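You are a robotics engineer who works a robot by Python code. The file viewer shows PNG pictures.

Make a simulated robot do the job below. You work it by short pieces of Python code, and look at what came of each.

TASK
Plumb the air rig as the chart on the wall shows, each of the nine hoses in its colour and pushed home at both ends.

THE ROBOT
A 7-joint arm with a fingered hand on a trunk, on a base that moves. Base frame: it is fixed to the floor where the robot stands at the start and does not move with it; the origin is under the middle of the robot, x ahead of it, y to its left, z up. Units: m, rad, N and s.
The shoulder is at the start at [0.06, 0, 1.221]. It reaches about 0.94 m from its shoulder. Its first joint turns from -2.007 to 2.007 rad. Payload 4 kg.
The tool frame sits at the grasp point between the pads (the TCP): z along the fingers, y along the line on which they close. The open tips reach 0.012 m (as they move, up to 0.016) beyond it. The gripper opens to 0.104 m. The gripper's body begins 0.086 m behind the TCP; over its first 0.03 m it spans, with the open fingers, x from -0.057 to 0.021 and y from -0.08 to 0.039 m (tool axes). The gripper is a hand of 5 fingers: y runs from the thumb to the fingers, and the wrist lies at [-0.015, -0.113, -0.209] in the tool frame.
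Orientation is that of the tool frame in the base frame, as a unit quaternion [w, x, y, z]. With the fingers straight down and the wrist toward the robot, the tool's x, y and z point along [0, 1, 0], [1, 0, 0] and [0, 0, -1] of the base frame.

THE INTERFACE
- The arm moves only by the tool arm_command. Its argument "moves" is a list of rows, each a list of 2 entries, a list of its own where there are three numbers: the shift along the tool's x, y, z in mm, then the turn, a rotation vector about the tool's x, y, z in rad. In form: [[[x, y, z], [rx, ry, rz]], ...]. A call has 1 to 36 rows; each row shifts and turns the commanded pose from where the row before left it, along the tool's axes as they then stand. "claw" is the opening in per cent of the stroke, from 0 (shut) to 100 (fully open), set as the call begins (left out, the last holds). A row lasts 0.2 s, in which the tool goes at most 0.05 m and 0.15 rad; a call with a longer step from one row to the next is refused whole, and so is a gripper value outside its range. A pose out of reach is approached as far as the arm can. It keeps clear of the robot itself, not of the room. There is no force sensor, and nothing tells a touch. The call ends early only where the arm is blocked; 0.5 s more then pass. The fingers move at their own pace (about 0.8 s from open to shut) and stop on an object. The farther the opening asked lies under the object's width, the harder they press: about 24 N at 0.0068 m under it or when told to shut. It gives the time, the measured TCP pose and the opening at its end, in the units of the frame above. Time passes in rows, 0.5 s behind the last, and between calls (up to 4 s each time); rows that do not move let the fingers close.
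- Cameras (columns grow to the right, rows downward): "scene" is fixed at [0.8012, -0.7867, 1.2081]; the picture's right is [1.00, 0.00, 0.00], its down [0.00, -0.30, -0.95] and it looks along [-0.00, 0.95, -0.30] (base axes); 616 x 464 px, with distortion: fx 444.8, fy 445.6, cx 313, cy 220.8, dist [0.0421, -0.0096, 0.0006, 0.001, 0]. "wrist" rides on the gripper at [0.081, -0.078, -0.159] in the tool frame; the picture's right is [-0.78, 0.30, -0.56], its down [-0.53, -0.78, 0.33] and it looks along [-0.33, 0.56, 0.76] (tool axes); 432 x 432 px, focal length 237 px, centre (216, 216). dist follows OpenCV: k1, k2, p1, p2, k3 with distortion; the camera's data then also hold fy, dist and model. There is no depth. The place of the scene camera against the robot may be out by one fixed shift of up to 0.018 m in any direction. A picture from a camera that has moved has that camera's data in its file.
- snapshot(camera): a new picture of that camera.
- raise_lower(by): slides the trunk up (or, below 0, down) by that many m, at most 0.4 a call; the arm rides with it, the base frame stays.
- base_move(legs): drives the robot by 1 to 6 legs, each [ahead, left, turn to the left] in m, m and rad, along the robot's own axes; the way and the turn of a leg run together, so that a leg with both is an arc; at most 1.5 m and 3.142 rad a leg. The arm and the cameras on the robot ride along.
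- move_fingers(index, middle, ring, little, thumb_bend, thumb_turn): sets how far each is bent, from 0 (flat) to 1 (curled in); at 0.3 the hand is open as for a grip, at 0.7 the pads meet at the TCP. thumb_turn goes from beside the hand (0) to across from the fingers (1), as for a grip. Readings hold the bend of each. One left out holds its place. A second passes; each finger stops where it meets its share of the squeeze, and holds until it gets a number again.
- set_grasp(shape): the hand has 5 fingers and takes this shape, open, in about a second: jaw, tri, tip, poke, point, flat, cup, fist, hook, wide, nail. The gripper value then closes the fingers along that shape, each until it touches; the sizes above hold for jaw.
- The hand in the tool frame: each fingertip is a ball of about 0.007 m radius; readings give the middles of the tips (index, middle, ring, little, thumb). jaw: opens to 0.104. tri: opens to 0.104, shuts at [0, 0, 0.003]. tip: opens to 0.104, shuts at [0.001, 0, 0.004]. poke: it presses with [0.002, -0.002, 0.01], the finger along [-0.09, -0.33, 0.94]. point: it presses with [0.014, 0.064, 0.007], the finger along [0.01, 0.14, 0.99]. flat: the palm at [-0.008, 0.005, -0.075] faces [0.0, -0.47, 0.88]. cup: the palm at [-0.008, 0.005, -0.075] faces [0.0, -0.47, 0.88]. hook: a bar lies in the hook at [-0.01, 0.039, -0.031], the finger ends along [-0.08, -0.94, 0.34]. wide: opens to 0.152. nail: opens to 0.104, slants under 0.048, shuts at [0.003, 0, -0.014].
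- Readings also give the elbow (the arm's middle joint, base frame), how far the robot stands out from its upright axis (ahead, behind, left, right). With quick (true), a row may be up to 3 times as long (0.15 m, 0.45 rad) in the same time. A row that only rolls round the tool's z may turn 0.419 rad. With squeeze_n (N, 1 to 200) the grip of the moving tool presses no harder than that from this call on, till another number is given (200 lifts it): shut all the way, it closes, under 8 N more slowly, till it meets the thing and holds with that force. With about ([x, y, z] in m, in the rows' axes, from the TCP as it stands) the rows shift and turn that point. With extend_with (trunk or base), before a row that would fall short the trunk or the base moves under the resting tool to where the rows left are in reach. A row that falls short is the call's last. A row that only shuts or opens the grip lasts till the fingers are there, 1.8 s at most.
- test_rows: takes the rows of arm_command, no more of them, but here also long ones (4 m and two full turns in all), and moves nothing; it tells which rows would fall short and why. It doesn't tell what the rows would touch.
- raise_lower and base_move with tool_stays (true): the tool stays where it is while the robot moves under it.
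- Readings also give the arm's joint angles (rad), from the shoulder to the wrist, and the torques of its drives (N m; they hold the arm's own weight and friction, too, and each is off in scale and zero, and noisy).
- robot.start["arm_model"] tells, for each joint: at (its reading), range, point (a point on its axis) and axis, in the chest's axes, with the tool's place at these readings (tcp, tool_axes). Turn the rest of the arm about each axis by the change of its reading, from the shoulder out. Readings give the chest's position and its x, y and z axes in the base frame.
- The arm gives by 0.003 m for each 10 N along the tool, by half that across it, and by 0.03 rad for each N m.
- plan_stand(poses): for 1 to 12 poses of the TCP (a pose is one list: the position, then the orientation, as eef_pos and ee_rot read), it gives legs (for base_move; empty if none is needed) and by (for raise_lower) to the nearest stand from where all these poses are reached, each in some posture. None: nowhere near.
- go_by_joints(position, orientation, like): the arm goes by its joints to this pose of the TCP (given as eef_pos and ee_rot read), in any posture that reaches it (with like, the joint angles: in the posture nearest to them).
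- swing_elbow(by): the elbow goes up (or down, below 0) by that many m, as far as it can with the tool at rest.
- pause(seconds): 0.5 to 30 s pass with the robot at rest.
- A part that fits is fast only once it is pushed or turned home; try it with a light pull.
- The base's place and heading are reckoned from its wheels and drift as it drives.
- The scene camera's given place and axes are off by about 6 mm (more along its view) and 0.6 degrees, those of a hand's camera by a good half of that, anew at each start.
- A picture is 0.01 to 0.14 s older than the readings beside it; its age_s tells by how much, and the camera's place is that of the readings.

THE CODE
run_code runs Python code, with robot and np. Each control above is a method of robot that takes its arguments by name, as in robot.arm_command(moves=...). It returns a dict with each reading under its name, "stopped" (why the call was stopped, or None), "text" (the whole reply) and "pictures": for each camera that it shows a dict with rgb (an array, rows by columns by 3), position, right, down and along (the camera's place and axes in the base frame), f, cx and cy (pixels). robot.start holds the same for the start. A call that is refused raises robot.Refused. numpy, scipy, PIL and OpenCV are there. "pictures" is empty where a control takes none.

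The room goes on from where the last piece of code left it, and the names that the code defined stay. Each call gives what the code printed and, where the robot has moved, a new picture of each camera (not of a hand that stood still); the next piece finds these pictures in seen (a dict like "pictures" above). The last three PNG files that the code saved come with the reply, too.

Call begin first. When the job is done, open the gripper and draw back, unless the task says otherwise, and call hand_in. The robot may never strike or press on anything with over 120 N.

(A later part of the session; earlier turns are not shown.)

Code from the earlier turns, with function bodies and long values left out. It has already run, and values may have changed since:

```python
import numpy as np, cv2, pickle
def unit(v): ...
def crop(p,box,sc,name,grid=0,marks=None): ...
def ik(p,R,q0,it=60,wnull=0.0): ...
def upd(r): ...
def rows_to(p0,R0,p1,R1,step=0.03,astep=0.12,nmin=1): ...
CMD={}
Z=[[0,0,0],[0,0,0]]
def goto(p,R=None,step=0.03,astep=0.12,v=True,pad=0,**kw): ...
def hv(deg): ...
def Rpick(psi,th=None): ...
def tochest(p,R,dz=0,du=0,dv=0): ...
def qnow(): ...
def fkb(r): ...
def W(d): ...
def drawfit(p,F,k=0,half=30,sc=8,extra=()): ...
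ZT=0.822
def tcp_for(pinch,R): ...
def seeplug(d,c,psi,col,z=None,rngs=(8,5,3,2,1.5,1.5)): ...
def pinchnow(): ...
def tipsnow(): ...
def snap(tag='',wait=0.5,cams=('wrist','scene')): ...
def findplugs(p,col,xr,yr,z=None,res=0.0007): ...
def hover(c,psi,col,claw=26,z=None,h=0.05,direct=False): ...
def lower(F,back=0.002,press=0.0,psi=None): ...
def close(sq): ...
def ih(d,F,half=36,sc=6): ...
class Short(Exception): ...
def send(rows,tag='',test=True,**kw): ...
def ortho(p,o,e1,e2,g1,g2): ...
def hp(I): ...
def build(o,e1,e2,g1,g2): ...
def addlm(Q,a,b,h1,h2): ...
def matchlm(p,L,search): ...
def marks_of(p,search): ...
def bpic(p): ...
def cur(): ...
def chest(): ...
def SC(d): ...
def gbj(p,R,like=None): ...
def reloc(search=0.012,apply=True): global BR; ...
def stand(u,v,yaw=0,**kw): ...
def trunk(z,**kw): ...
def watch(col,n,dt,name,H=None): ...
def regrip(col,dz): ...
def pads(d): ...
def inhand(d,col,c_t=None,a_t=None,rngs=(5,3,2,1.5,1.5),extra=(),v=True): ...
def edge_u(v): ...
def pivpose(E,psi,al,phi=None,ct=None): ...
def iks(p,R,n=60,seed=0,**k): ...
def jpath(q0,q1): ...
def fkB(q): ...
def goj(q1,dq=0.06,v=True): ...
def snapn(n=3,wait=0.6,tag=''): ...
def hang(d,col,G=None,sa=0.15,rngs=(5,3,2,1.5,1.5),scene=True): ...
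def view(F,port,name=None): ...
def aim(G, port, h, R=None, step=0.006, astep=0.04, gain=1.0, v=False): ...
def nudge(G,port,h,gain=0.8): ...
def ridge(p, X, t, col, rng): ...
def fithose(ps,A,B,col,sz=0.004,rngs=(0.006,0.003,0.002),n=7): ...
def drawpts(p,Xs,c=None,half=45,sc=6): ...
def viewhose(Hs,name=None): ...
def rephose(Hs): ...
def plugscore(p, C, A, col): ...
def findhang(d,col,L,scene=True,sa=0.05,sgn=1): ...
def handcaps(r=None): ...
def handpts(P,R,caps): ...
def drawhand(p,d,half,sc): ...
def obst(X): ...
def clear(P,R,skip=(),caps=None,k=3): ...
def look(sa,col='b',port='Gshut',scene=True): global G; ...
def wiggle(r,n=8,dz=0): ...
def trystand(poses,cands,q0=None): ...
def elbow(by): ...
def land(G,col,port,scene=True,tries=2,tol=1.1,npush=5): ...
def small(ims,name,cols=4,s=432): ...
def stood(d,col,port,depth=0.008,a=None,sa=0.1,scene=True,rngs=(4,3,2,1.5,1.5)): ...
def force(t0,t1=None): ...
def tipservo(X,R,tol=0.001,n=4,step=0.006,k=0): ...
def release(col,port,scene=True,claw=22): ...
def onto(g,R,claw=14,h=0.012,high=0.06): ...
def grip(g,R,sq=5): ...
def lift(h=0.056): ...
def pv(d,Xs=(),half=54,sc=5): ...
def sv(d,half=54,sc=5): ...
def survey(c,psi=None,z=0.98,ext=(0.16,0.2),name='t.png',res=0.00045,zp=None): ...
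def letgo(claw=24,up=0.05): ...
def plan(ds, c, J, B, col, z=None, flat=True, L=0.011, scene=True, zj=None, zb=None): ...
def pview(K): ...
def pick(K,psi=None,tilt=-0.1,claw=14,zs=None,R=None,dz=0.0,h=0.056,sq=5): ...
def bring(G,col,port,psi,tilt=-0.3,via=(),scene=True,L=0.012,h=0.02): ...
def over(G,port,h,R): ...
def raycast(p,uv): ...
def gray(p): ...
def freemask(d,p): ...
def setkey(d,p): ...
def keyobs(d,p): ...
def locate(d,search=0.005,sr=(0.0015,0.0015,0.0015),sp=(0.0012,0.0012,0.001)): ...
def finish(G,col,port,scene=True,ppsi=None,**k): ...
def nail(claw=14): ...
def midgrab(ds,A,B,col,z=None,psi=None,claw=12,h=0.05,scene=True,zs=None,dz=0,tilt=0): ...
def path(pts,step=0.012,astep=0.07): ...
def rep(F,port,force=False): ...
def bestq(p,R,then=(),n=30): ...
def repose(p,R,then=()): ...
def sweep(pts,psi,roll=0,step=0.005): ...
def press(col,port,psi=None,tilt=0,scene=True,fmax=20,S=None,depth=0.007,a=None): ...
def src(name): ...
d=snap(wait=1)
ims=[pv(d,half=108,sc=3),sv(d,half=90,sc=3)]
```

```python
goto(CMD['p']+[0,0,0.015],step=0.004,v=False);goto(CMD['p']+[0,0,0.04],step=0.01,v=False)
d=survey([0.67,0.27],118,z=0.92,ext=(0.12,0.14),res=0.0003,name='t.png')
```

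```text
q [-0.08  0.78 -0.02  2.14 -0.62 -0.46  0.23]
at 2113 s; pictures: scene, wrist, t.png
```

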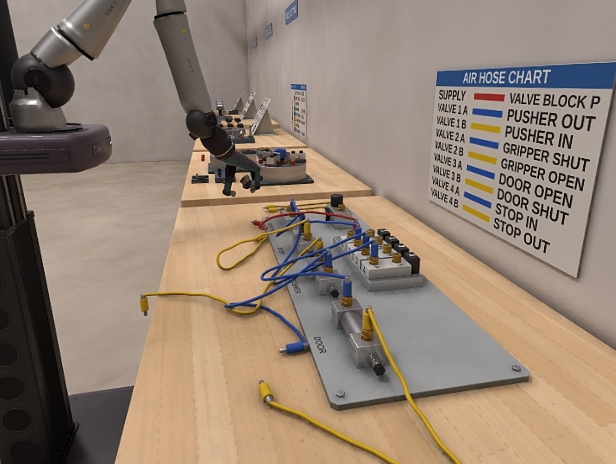

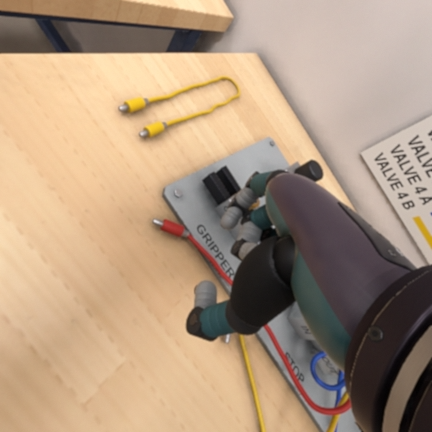

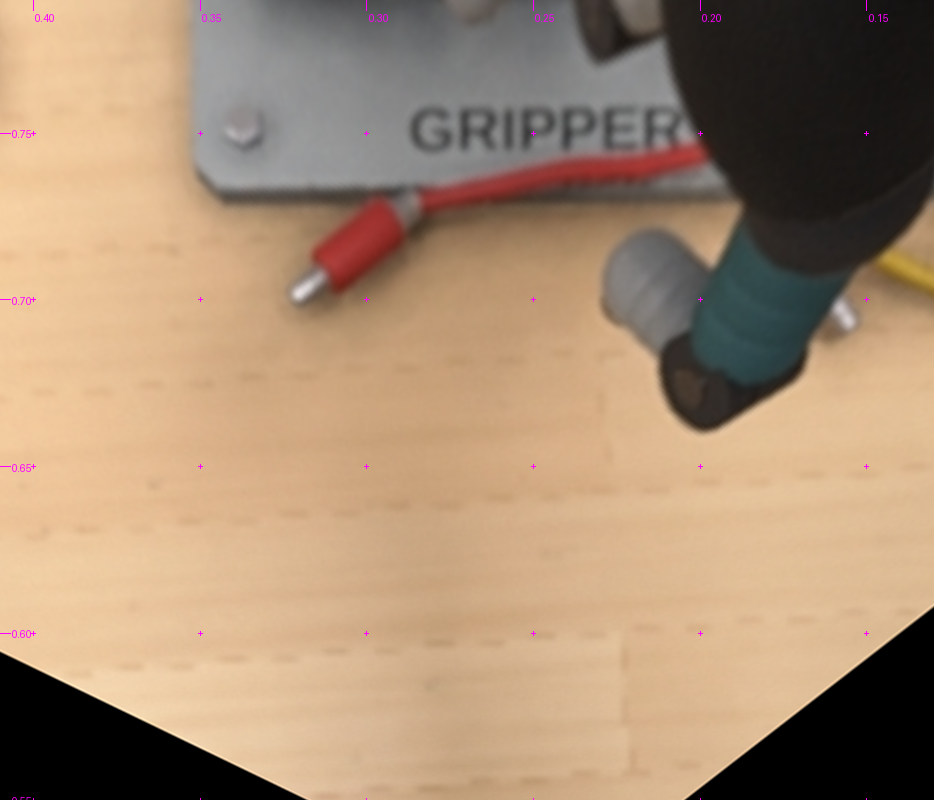

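```python
d1=d
send([Z]*4,claw=9)
d2=survey([0.715,0.275],75,z=0.90,ext=(0.08,0.1),res=0.0002,name='t.png')
K=plan([d1,d2],(0.7165,0.3025),(0.729,0.283),(0.737,0.25),'r',flat=False,z=ZT+0.008,zj=ZT+0.009,zb=ZT+0.014,scene=True)
print(K['top'],K['H']['A'],K['H']['B'])
ex=[K['g'],K['H']['A'],K['H']['B']]
small([drawfit(K['ps'][0],K['F'],0,half=40,sc=6,extra=ex),drawfit(K['ps'][1],K['F'],1,half=40,sc=6,extra=ex),drawpts(SC(d2),ex,half=20,sc=12)],'v.png',3,480)
```

```text
q [-0.63  0.92 -0.4   2.01  0.39 -0.26  0.33]
plug [0.7147 0.3032 0.8291] [-0.62  0.78  0.04] [39, 37, 35] 0.69 | g [0.7283 0.2754 0.8315] psi 94 [7, 7, 2] 0.32
[0.7284 0.286  0.8283] [0.7279 0.2812 0.8305] [0.7293 0.2595 0.8343]
at 2118 s; pictures: scene, wrist, t.png, v.png
```

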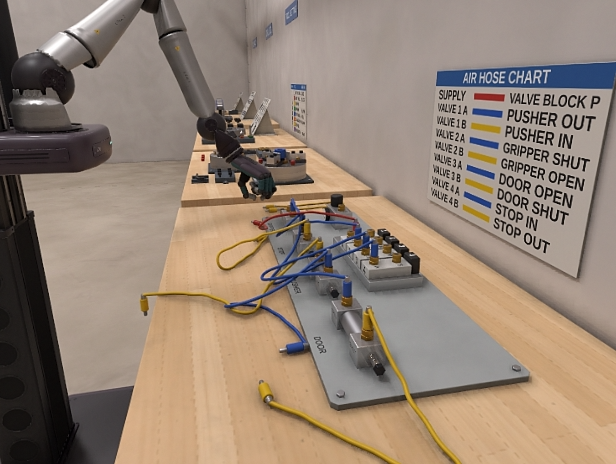

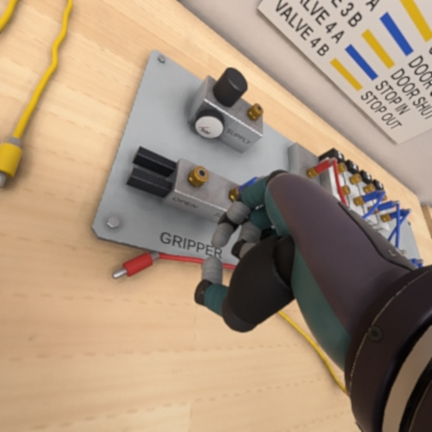

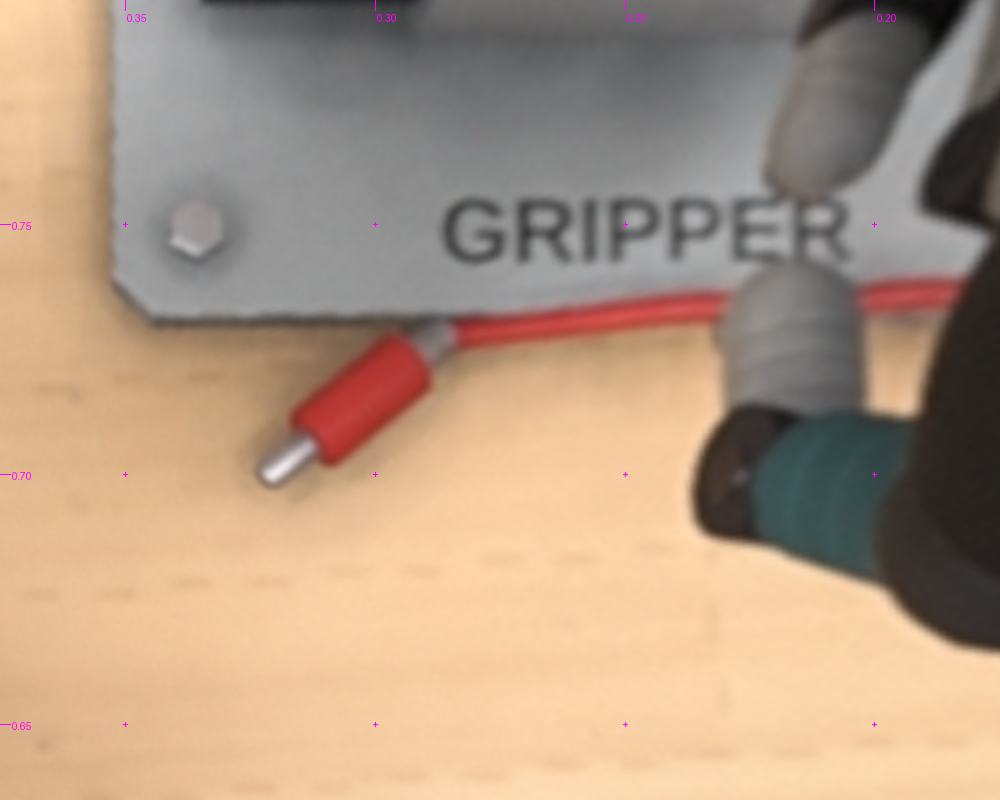

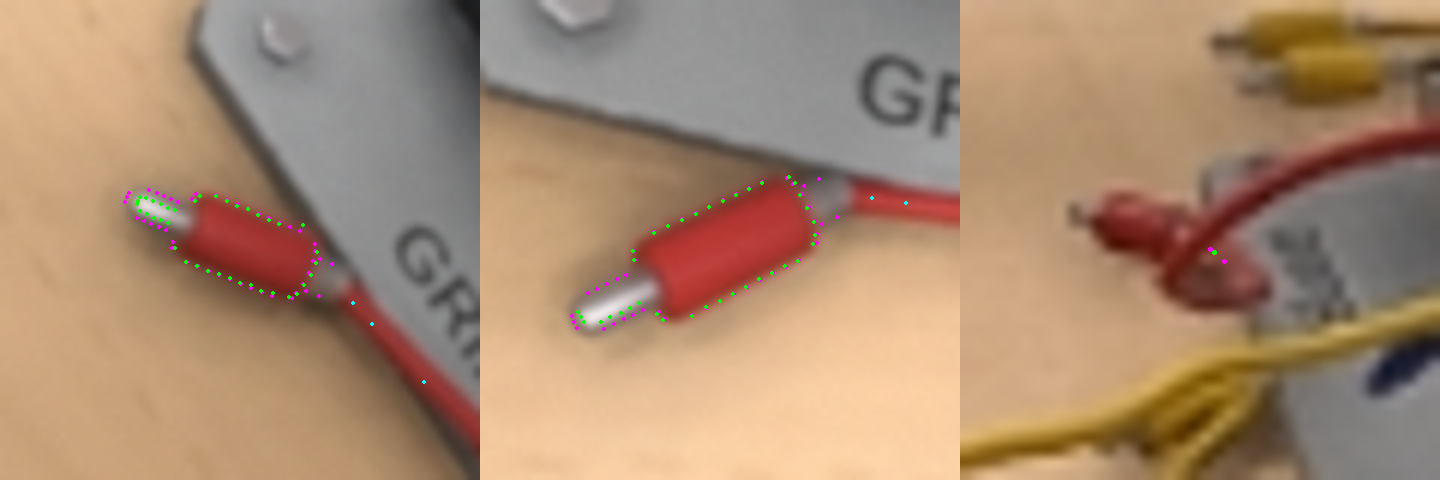

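```python
R=Rpick(75,0);goto([0.72,0.1,1.02],R,v=False)
da=survey([0.76,-0.03],70,z=1.04,ext=(0.25,0.3),res=0.0006,name='t.png',zp=0.88)
crop(W(da),(0,0,432,432),3,'a.png');crop(SC(da),(200,180,400,300),6,'b.png')
```

```text
q [ 0.61  0.62  0.18  1.8  -0.25  0.09  0.1 ]
at 2122 s; pictures: scene, wrist, t.png, a.png, b.png
```

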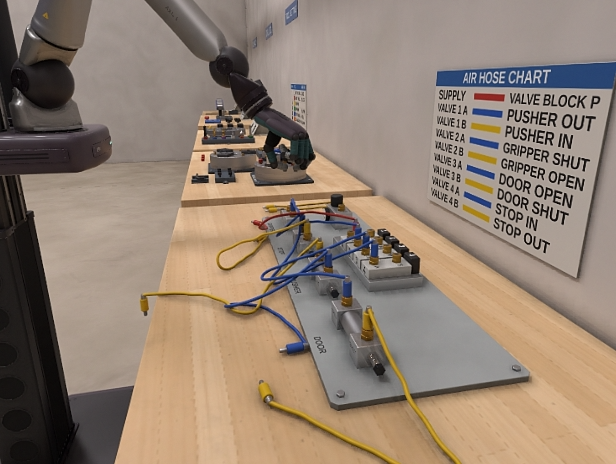

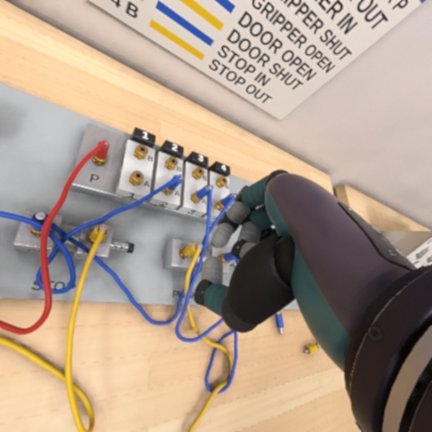

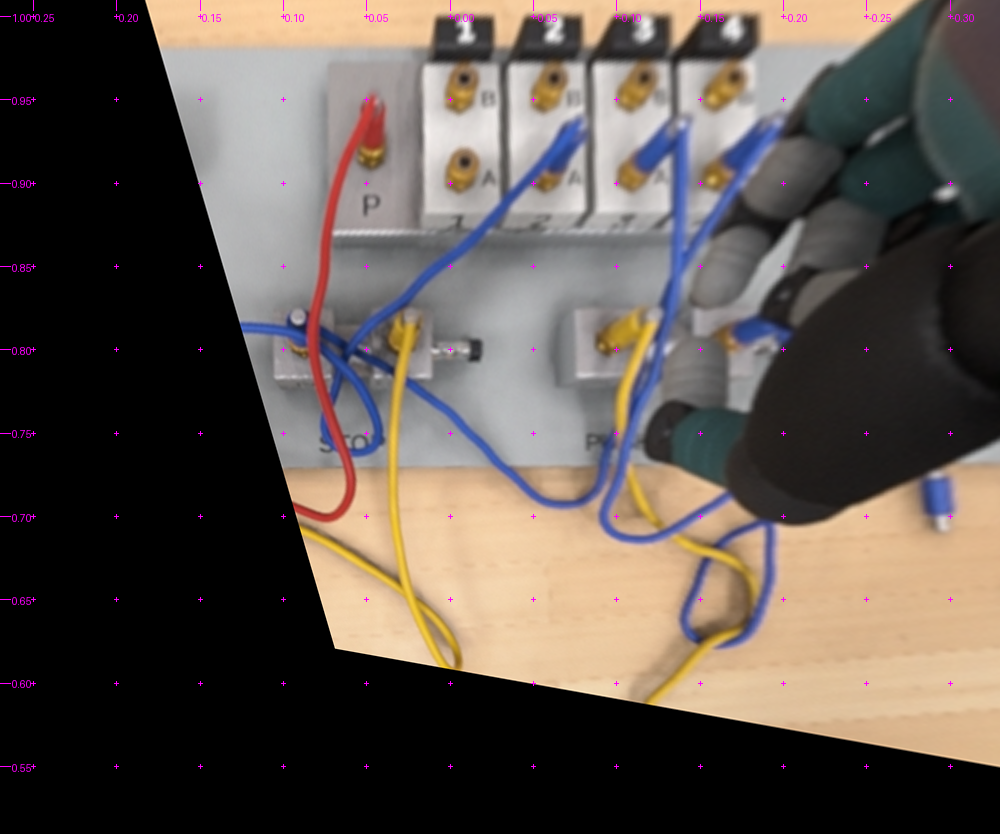

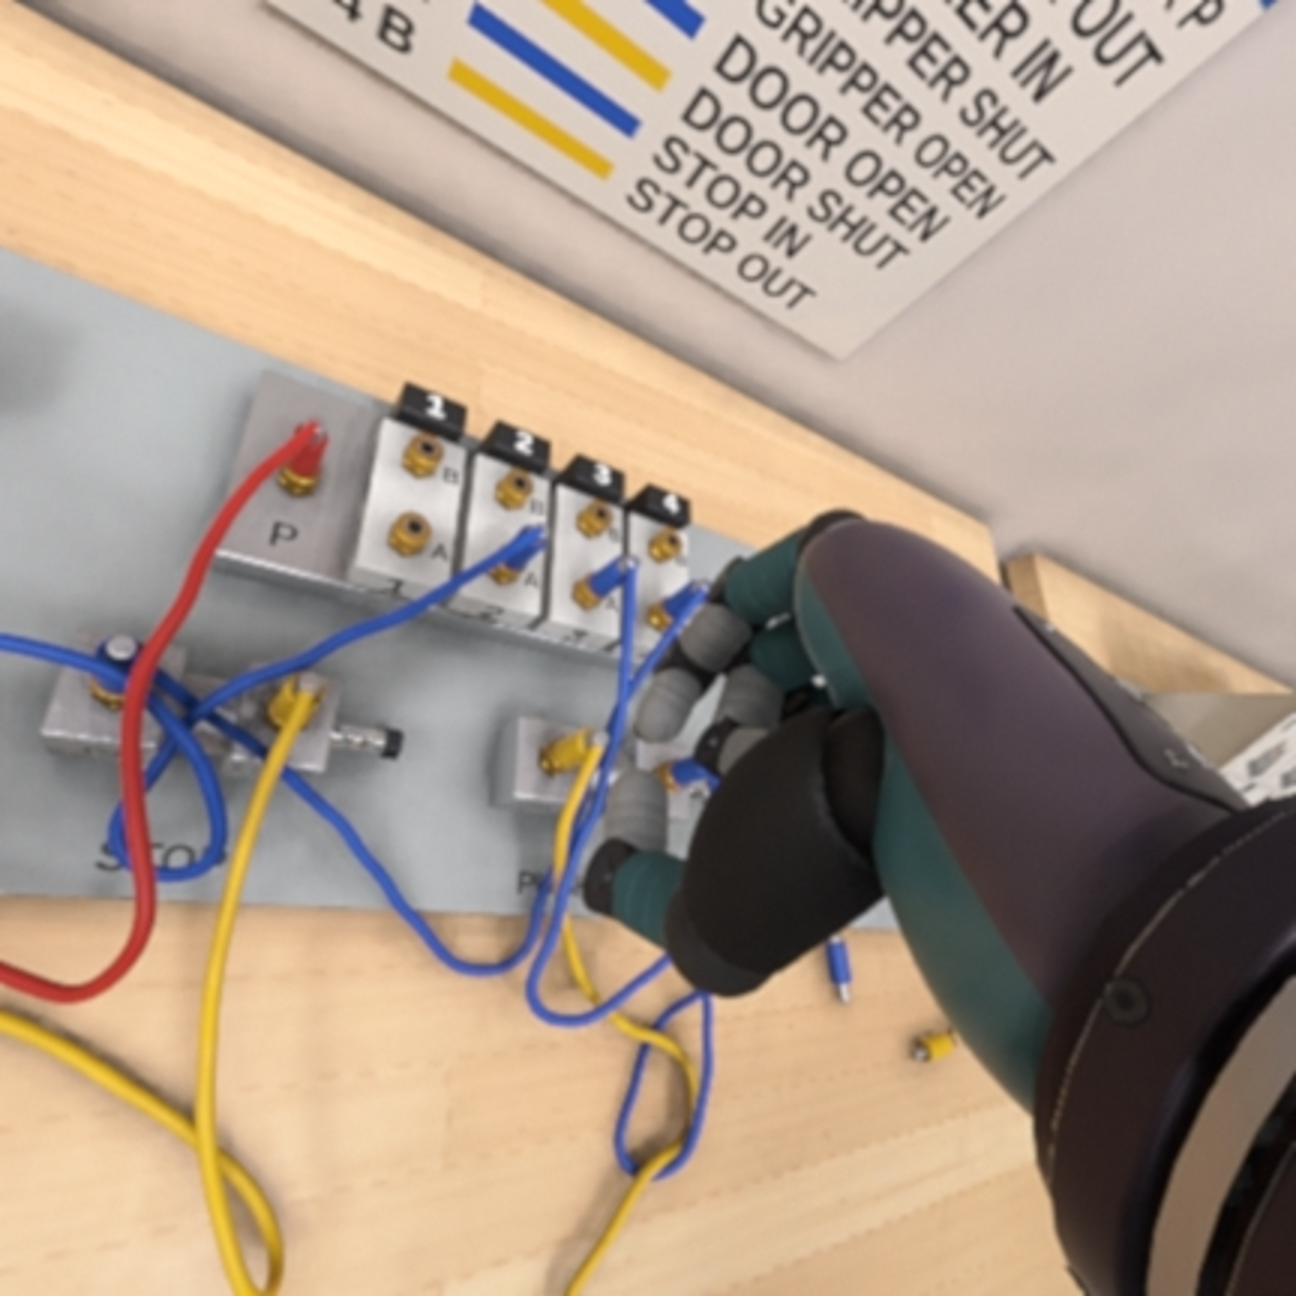

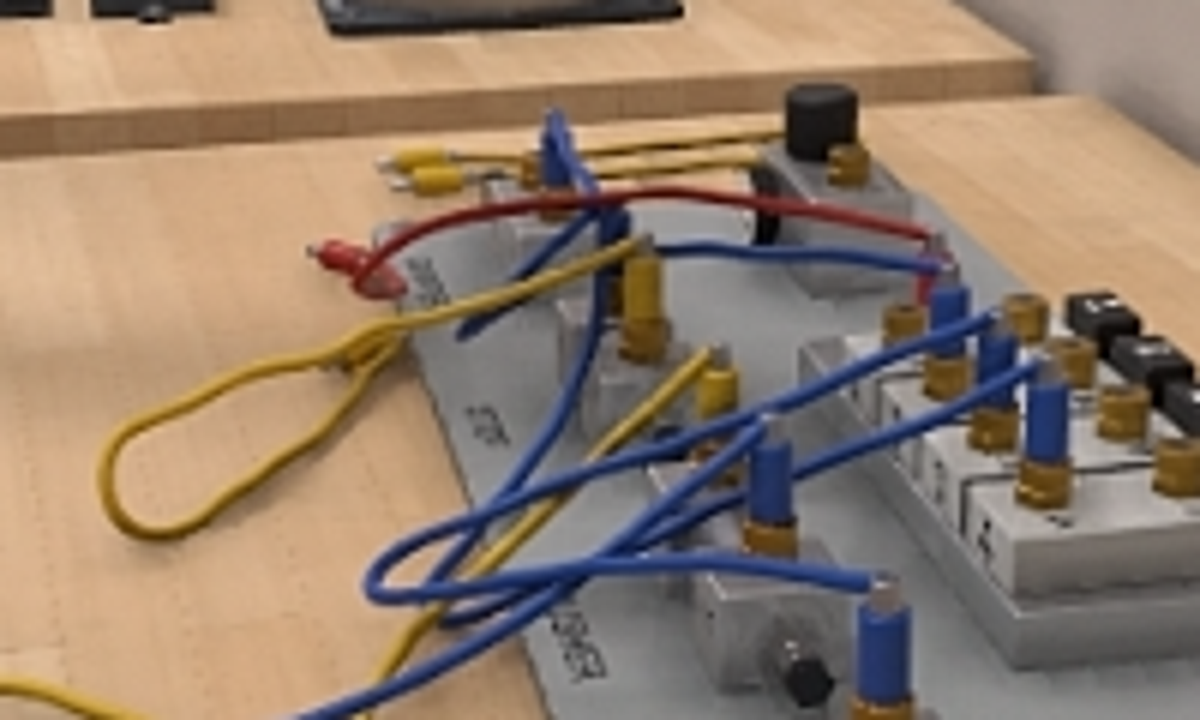

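```python
R=Rpick(118,-0.2)
Hs=fithose([W(d1),W(d2)],[0.7305,0.245,0.838],[0.732,0.215,0.843],'r',sz=0.003);rephose(Hs);g0=(Hs['A']+Hs['B'])/2;t=unit(Hs['A']-Hs['B'])
g0=g0+t*0.006
onto(g0,R,claw=9,h=0.014);d=snap()
H2=fithose([W(d)]+Hs['ps'],g0+0.012*t,g0-0.012*t,'r',sz=0.002,rngs=(0.003,0.002));rephose(H2);g=(H2['A']+H2['B'])/2
ims=[pv(d,[g])];g[2]=max(g[2]-0.001,0.8392);print(g,clear(tcp_for(g,R),R))
grip(g,R);d=snap();ims+=[pv(d)]
lift(0.06);d=snap();ims+=[pv(d,half=108,sc=3),sv(d,half=90,sc=3)]
small(ims,'v.png',4,400)
```

```text
hose mid [0.7303 0.2301 0.8417] h 19.7 psi(to plug) 91.7 rise -7.1 [7, 3] cost 0.36
hose mid [0.73   0.2361 0.8408] h 18.8 psi(to plug) 91.5 rise -7.1 [4, 7, 4] cost 0.28
[0.73   0.2361 0.8398] [(-0.9, 'plate'), (9.1, 'bench'), (9.2, 'blkGopen')]
pinch err [-0.6  0.5 -0.4] q [-0.1   1.1  -0.04  1.9  -0.23 -0.55 -0.22]
closed 0.0007 [0.0052, 0.0066, -0.0124] [0.0026, -0.0098, -0.0142]
at 2138 s; pictures: scene, wrist, v.png
```

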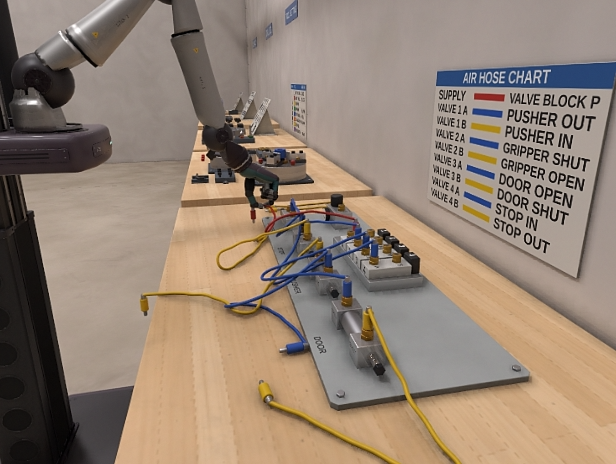

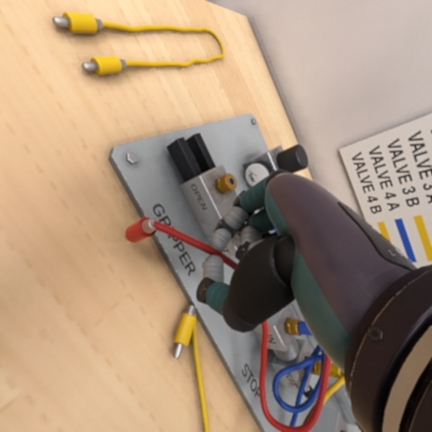

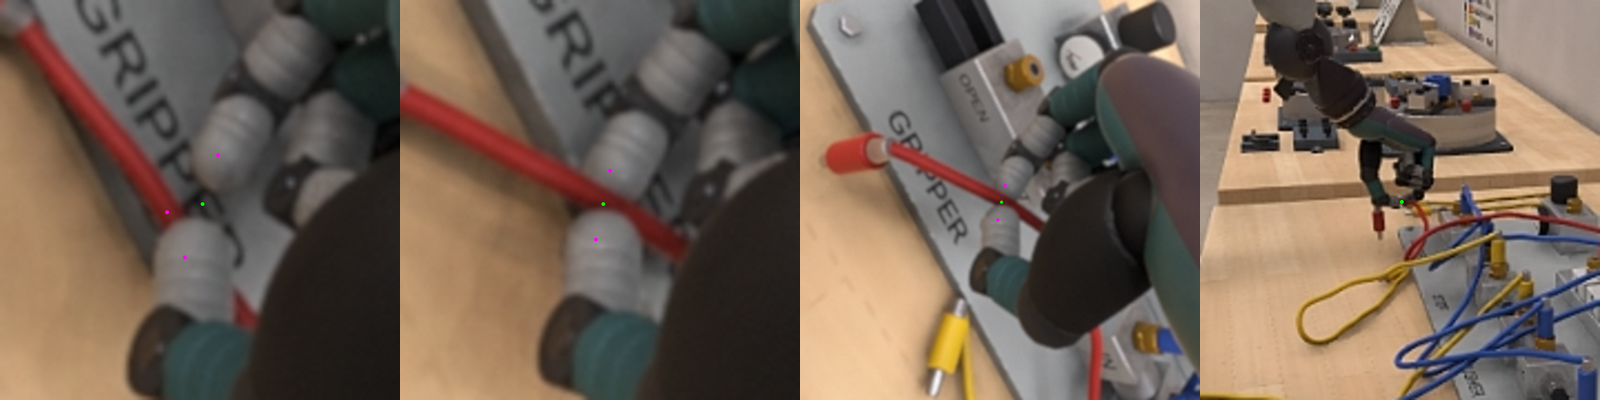

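```python
path([((0.70,0.20,0.925),112),((0.665,0.15,0.925),106),((0.72,0.18,0.90),104)]);d=snap(wait=2)
G=findhang(d,'r',0.044);print(G['score'],G['tip'],G['a'],G['n'],G['cost'],pinchnow())
small([drawfit(G['ps'][0],G,0,half=60,sc=4),sv(d,half=90,sc=3)],'v.png',2,540)
```

```text
0.9563119904934501 [0.6979 0.2269 0.8494] [ 0.0037 -0.0089 -1.    ] [31, 13] 0.6682797382715733 [0.7189 0.18   0.8986]
at 2148 s; pictures: scene, wrist, v.png
```

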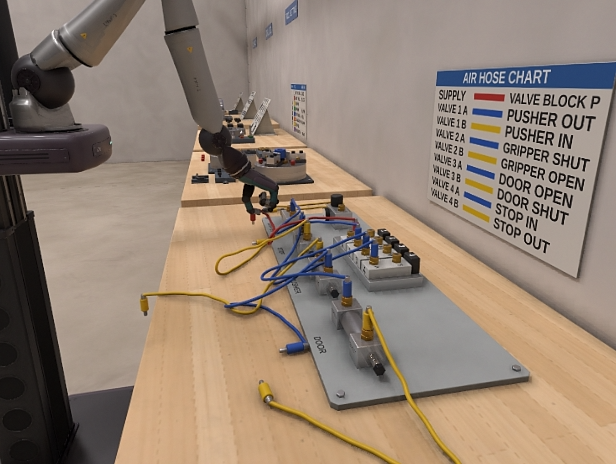

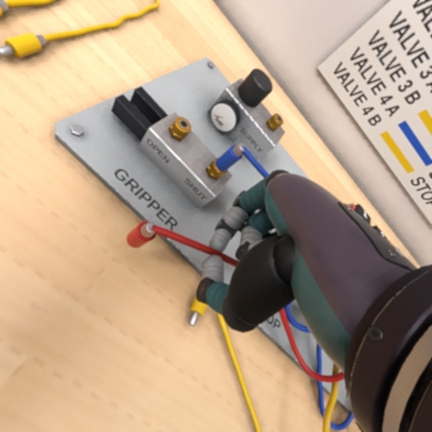

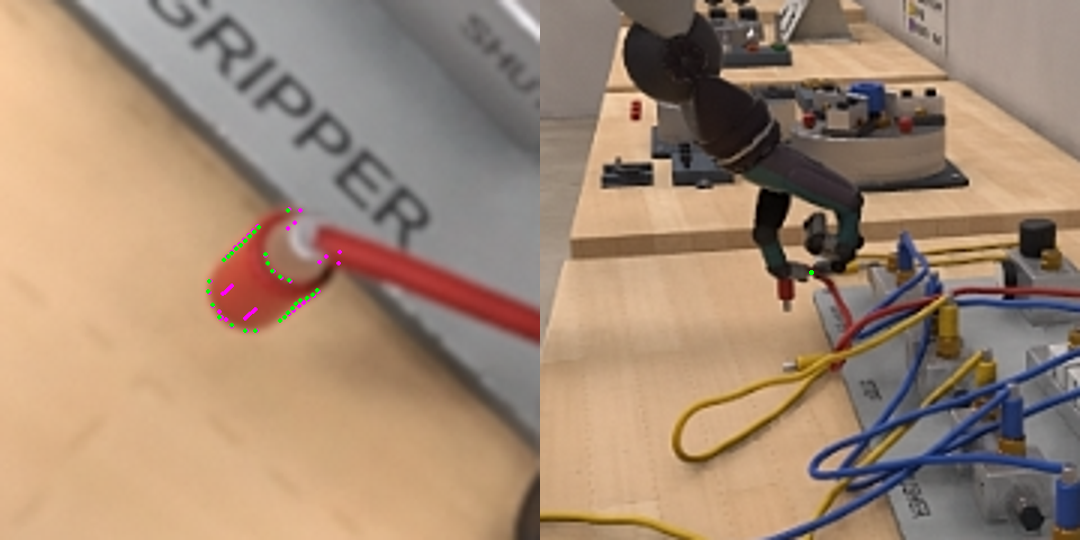

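```python
def tipover(G,tipxy,az,L=0.047,zs=None,end=78):
    # put the hanging plug's tip down at tipxy, then tip it over so that it points along azimuth az
    zs=ZT if zs is None else zs
    s_=np.array([tipxy[0],tipxy[1],0])-G['tip']*[1,1,0];goto(CMD['p']+s_,step=0.008,v=False);upd(robot.pause(seconds=1))
    goto(CMD['p']+[0,0,zs-0.001-G['tip'][2]],step=0.005,v=False);p0=CMD['p'].copy();rows=[];p=p0
    for th in np.radians(np.linspace(0,end,10)[1:]):
        p2=p0-hv(az)*L*np.sin(th)*0.95-[0,0,L*(1-np.cos(th))+0.003*np.sin(min(2*th,np.pi/2))*(1-th/np.radians(end))];rows+=rows_to(p,CMD['R'],p2,CMD['R'],0.005,0.1);p=p2
    send(rows);print('pinch',pinchnow())
tipover(G,(0.716,0.24),35,end=76);d=snap(wait=1);ims=[pv(d,half=108,sc=3),sv(d,half=90,sc=3)]
small(ims,'v.png',2,540)
```

```text
pinch [0.7012 0.1682 0.8345]
at 2158 s; pictures: scene, wrist, v.png
```

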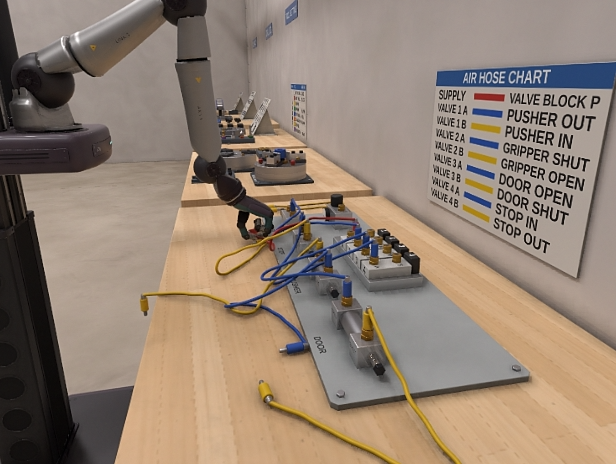

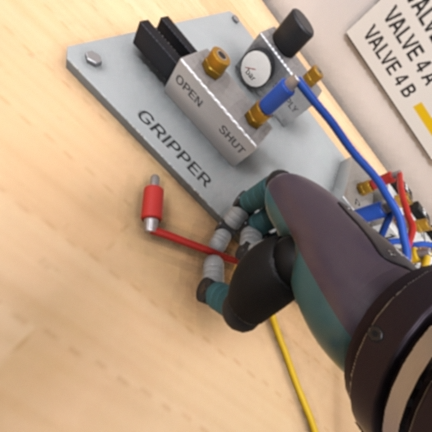

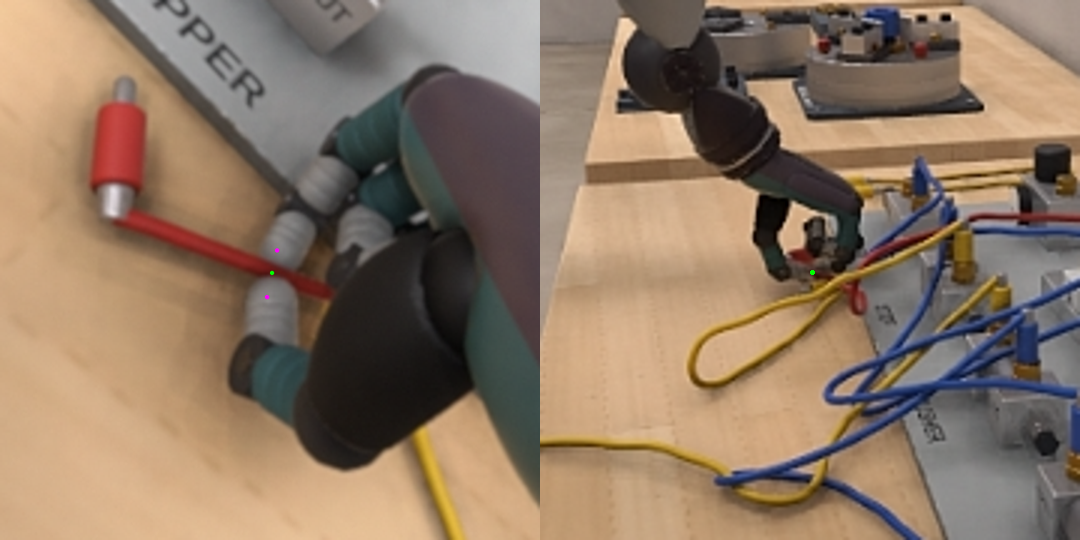

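```python
goto(CMD['p']+[0,0,0.007],step=0.003,v=False);send([Z]*5,claw=34);d=snap(wait=1);ims=[pv(d,half=108,sc=3)]
goto(CMD['p']+[0,0,0.015],step=0.004,v=False);goto(CMD['p']+[0,0,0.03],step=0.01,v=False);d=snap(wait=1);ims+=[pv(d,half=108,sc=3),sv(d,half=90,sc=3)]
small(ims,'v.png',3,480)
```

```text
at 2165 s; pictures: scene, wrist, v.png
```

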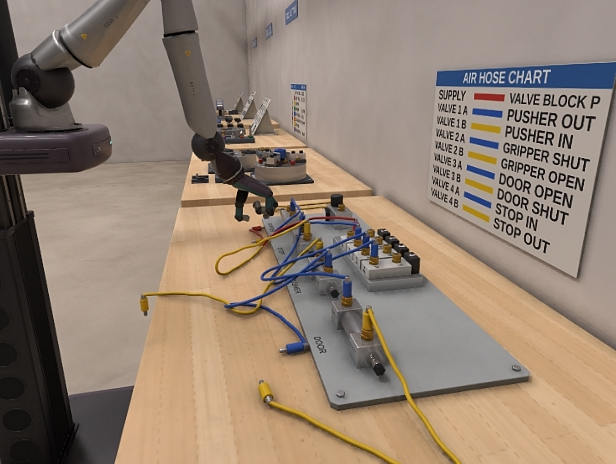

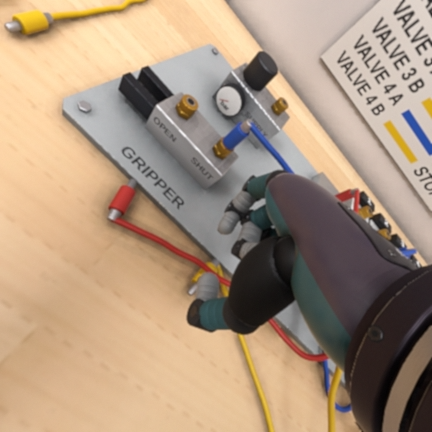

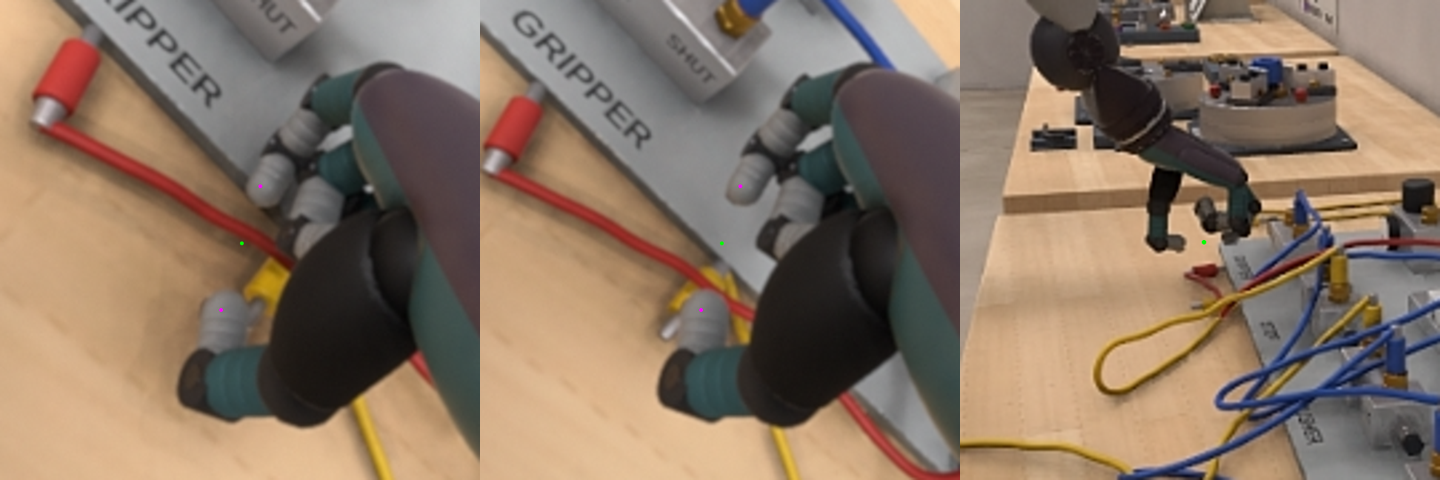

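```python
send([Z]*4,claw=11)
d=survey([0.69,0.245],105,z=0.905,ext=(0.08,0.1),res=0.0002,name='t.png')
```

```text
q [ 0.02  0.83  0.07  2.11 -0.22 -0.44 -0.01]
at 2170 s; pictures: scene, wrist, t.png
```

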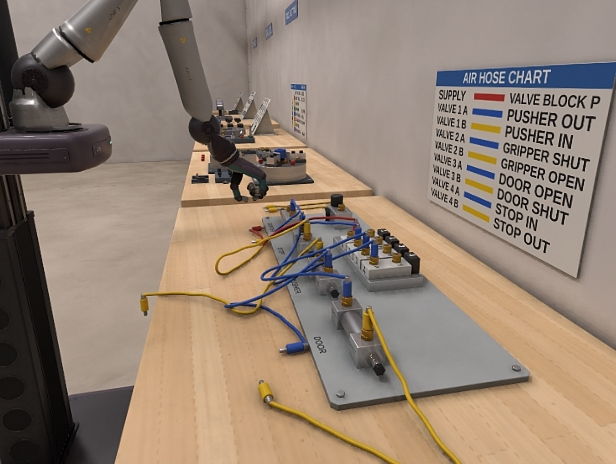

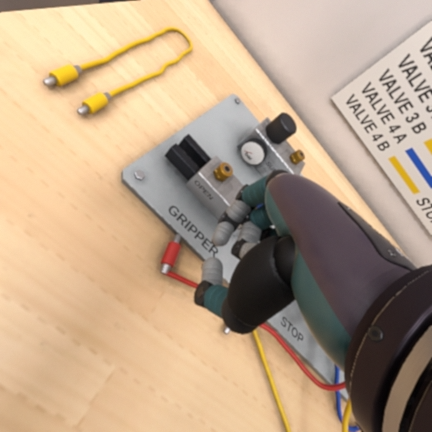

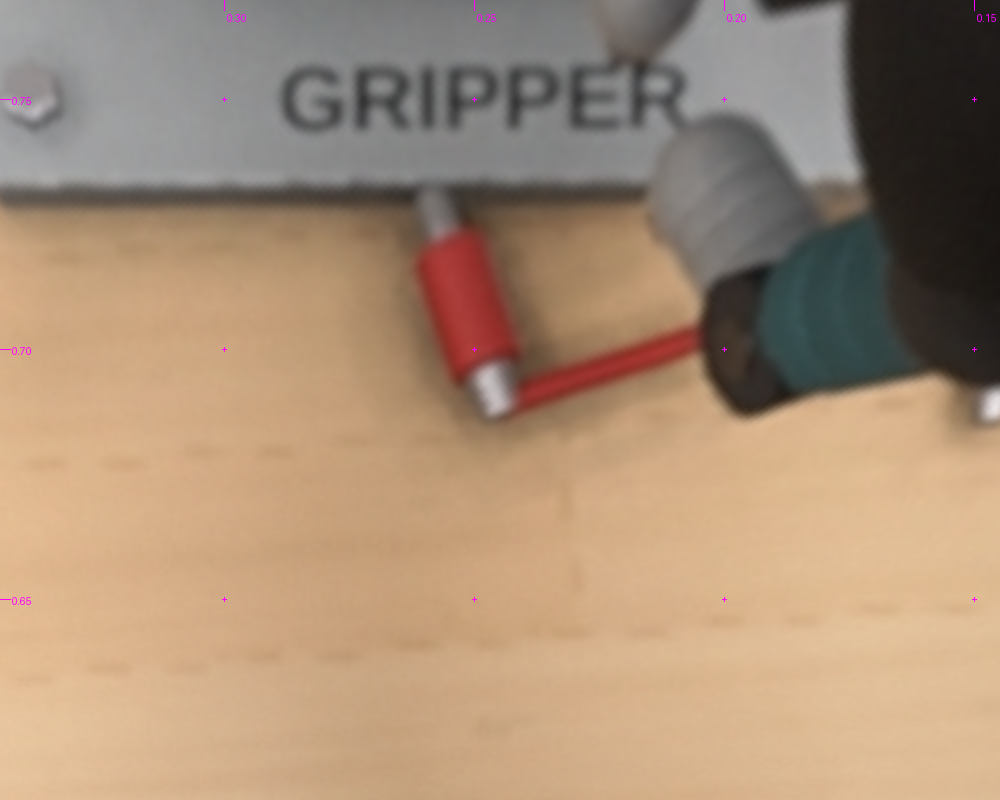

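```python
K=plan([d],(0.709,0.2515),(0.688,0.2455),(0.699,0.213),'r',scene=False,L=0.012)
K['g'][2]=ZT+0.006
R=Rpick(97,-0.1);print(clear(tcp_for(K['g'],R),R))
G=pick(K,psi=97,claw=11,tilt=-0.1)
small(pview(K)+G['ims'],'v.png',5,360)
```

```text
plug [0.7071 0.2517 0.8295] [0.94 0.32 0.08] [46] 0.35 | g [0.6932 0.2343 0.827 ] psi 110 [7] 0.35
[(-5.2, 'plate'), (-2.6, 'bench'), (37.7, 'blkGopen')]
shift [-0.6 -0.4 -0. ] [40] 0.28
pinch err [-0.8 -0.9 -0.4] q [-0.2   1.12 -0.08  2.    0.09 -0.62 -0.05]
closed 0.001 [0.0047, 0.0056, -0.0127] [0.0031, -0.0132, -0.0146]
hang 1.45 [ 14.9  -6.  -18.8] [ 0.11  0.05 -0.99] [30, 17] 1.27 tips [0.005, 0.0053, -0.0132] [0.0031, -0.0132, -0.0146]
at 2185 s; pictures: scene, wrist, v.png
```

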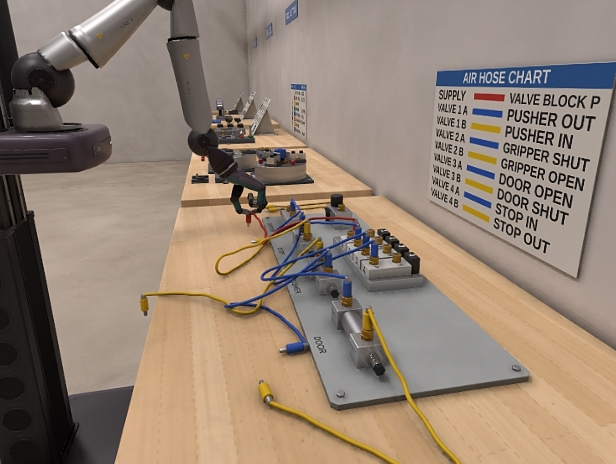

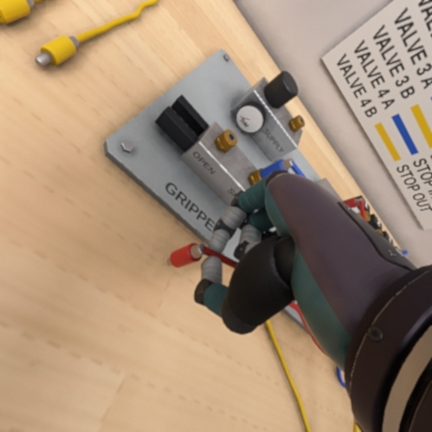

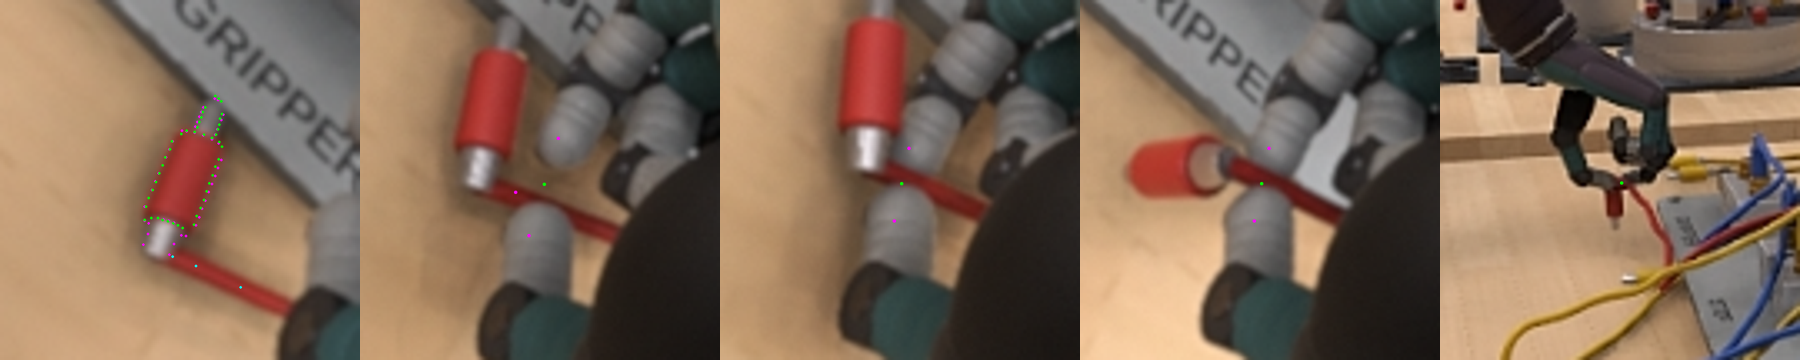

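```python
for psi in range(45,150,15):
    for tilt in (-0.3,):
        R=Rpick(psi,tilt);p=over(G,'SUP',-0.017,R);q,e=ik(*tochest(p,R),qnow(),it=80);print(psi,tilt,clear(p,R,skip=('fitSUP',)),q.round(2),round(e,4))
```

```text
45 -0.3 [(21.6, 'knob'), (36.6, 'supply'), (84.6, 'plate')] [-0.59  1.66 -1.36  0.8   0.81  1.02  0.75] 0.0
60 -0.3 [(29.1, 'knob'), (36.6, 'supply'), (84.6, 'plate')] [-0.63  1.57 -1.2   0.97  0.78  0.74  0.45] 0.0
75 -0.3 [(36.1, 'knob'), (36.6, 'supply'), (84.6, 'plate')] [-0.58  1.42 -0.94  1.09  0.66  0.46  0.15] 0.0
90 -0.3 [(36.6, 'supply'), (37.0, 'knob'), (84.6, 'plate')] [-0.4   1.25 -0.57  1.16  0.37  0.23 -0.07] 0.0
105 -0.3 [(31.5, 'knob'), (36.6, 'supply'), (84.6, 'plate')] [-0.15  1.16 -0.18  1.19 -0.    0.11 -0.22] 0.0
120 -0.3 [(22.2, 'knob'), (36.6, 'supply'), (84.6, 'plate')] [ 0.13  1.18  0.24  1.18 -0.43  0.12 -0.33] 0.0
135 -0.3 [(12.3, 'knob'), (36.6, 'supply'), (84.6, 'plate')] [ 0.43  1.34  0.77  1.11 -0.89  0.31 -0.51] 0.0
at 2185 s; pictures: none, as the robot has not moved
```

```python
G=bring(G,'r','SUP',72,tilt=-0.3,via=[((0.70,0.22,0.95),95),((0.76,0.21,1.01),88),((0.86,0.205,1.02),78)])
small(view(G,'SUP')+[sv(G['d'],half=90,sc=3)],'v.png',3,540)
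```

```text
clear [(35.1, 'knob'), (36.6, 'supply'), (84.6, 'plate')]
  e [ 0.3  0.5 20.2] lean [-1.  2.] [35, 31] lm10.0 c0.8
q [-0.56  1.31 -0.85  1.1   0.41  0.5   0.32] score 1.49
at 2202 s; pictures: scene, wrist, v.png
```

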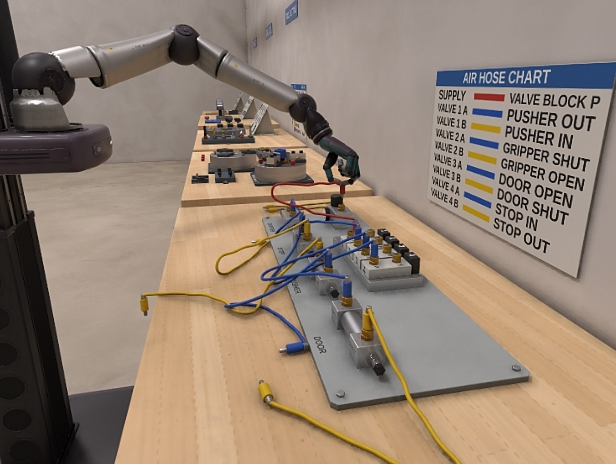

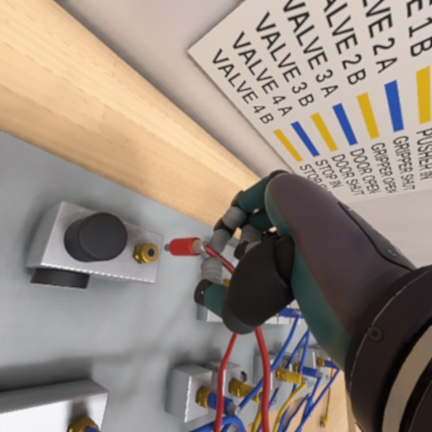

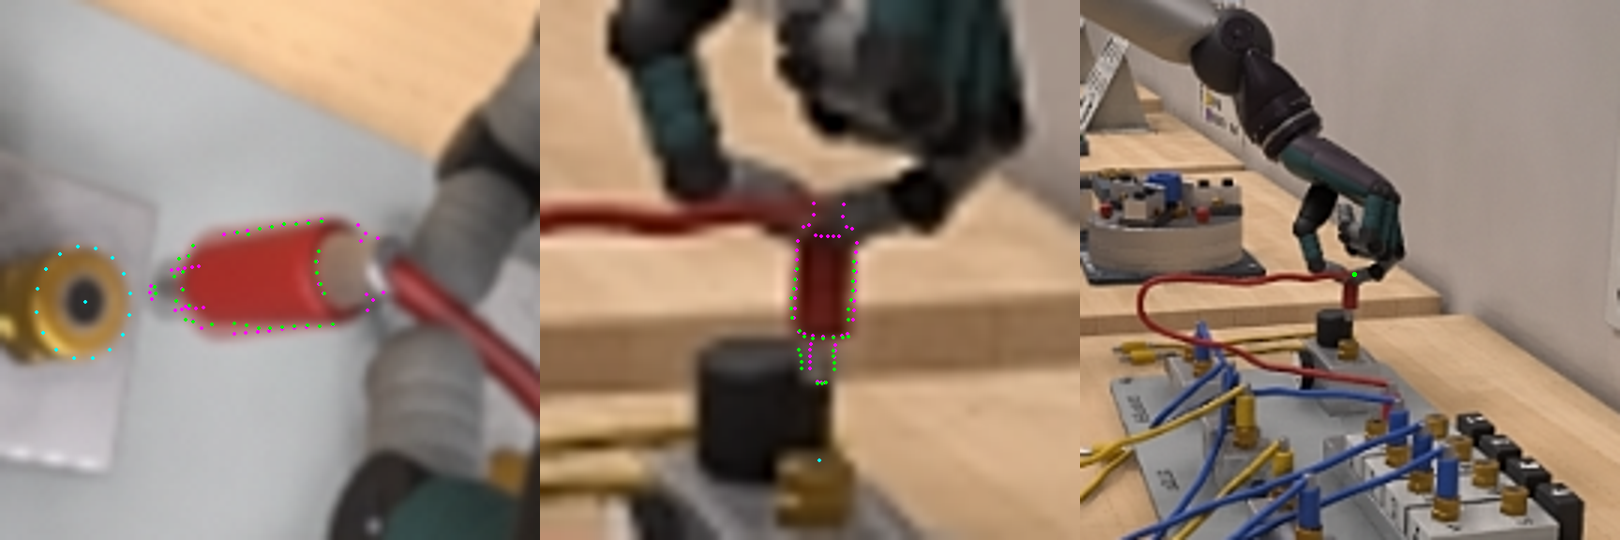

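```python
G,S=finish(G,'r','SUP',scene=True,sf=0.05,ppsi=90)
```

```text
e [ 0.7 -1.8  6.7] lean [-1.  1.] [34, 32] lm10.0 c0.5
  e [ 0.7 -0.5  2.7] lean [-1.  2.] [33, 30] lm10.0 c0.6
  e [-1.1  1.5 -2.6] lean [-4.  4.] [31, 23] lm9.0 c0.4
  e [-0.6  0.3 -2.6] lean [-1.  0.] [33, 19] lm9.0 c0.5
  e [-0.4  0.6 -3.9] lean [1. 1.] [34, 13] lm11.0 c0.5
  e [-0.4  0.2 -4.2] lean [ 1. -1.] [32, 12] lm11.0 c0.5
  e [ 0.1  0.2 -4. ] lean [-1.  1.] [32, 9] lm11.0 c0.6
  e [-0.2  0.6 -5.8] lean [-1.  4.] [30, 9] lm12.0 c0.4
landed False
at 2217 s; pictures: scene, wrist, v.png
```

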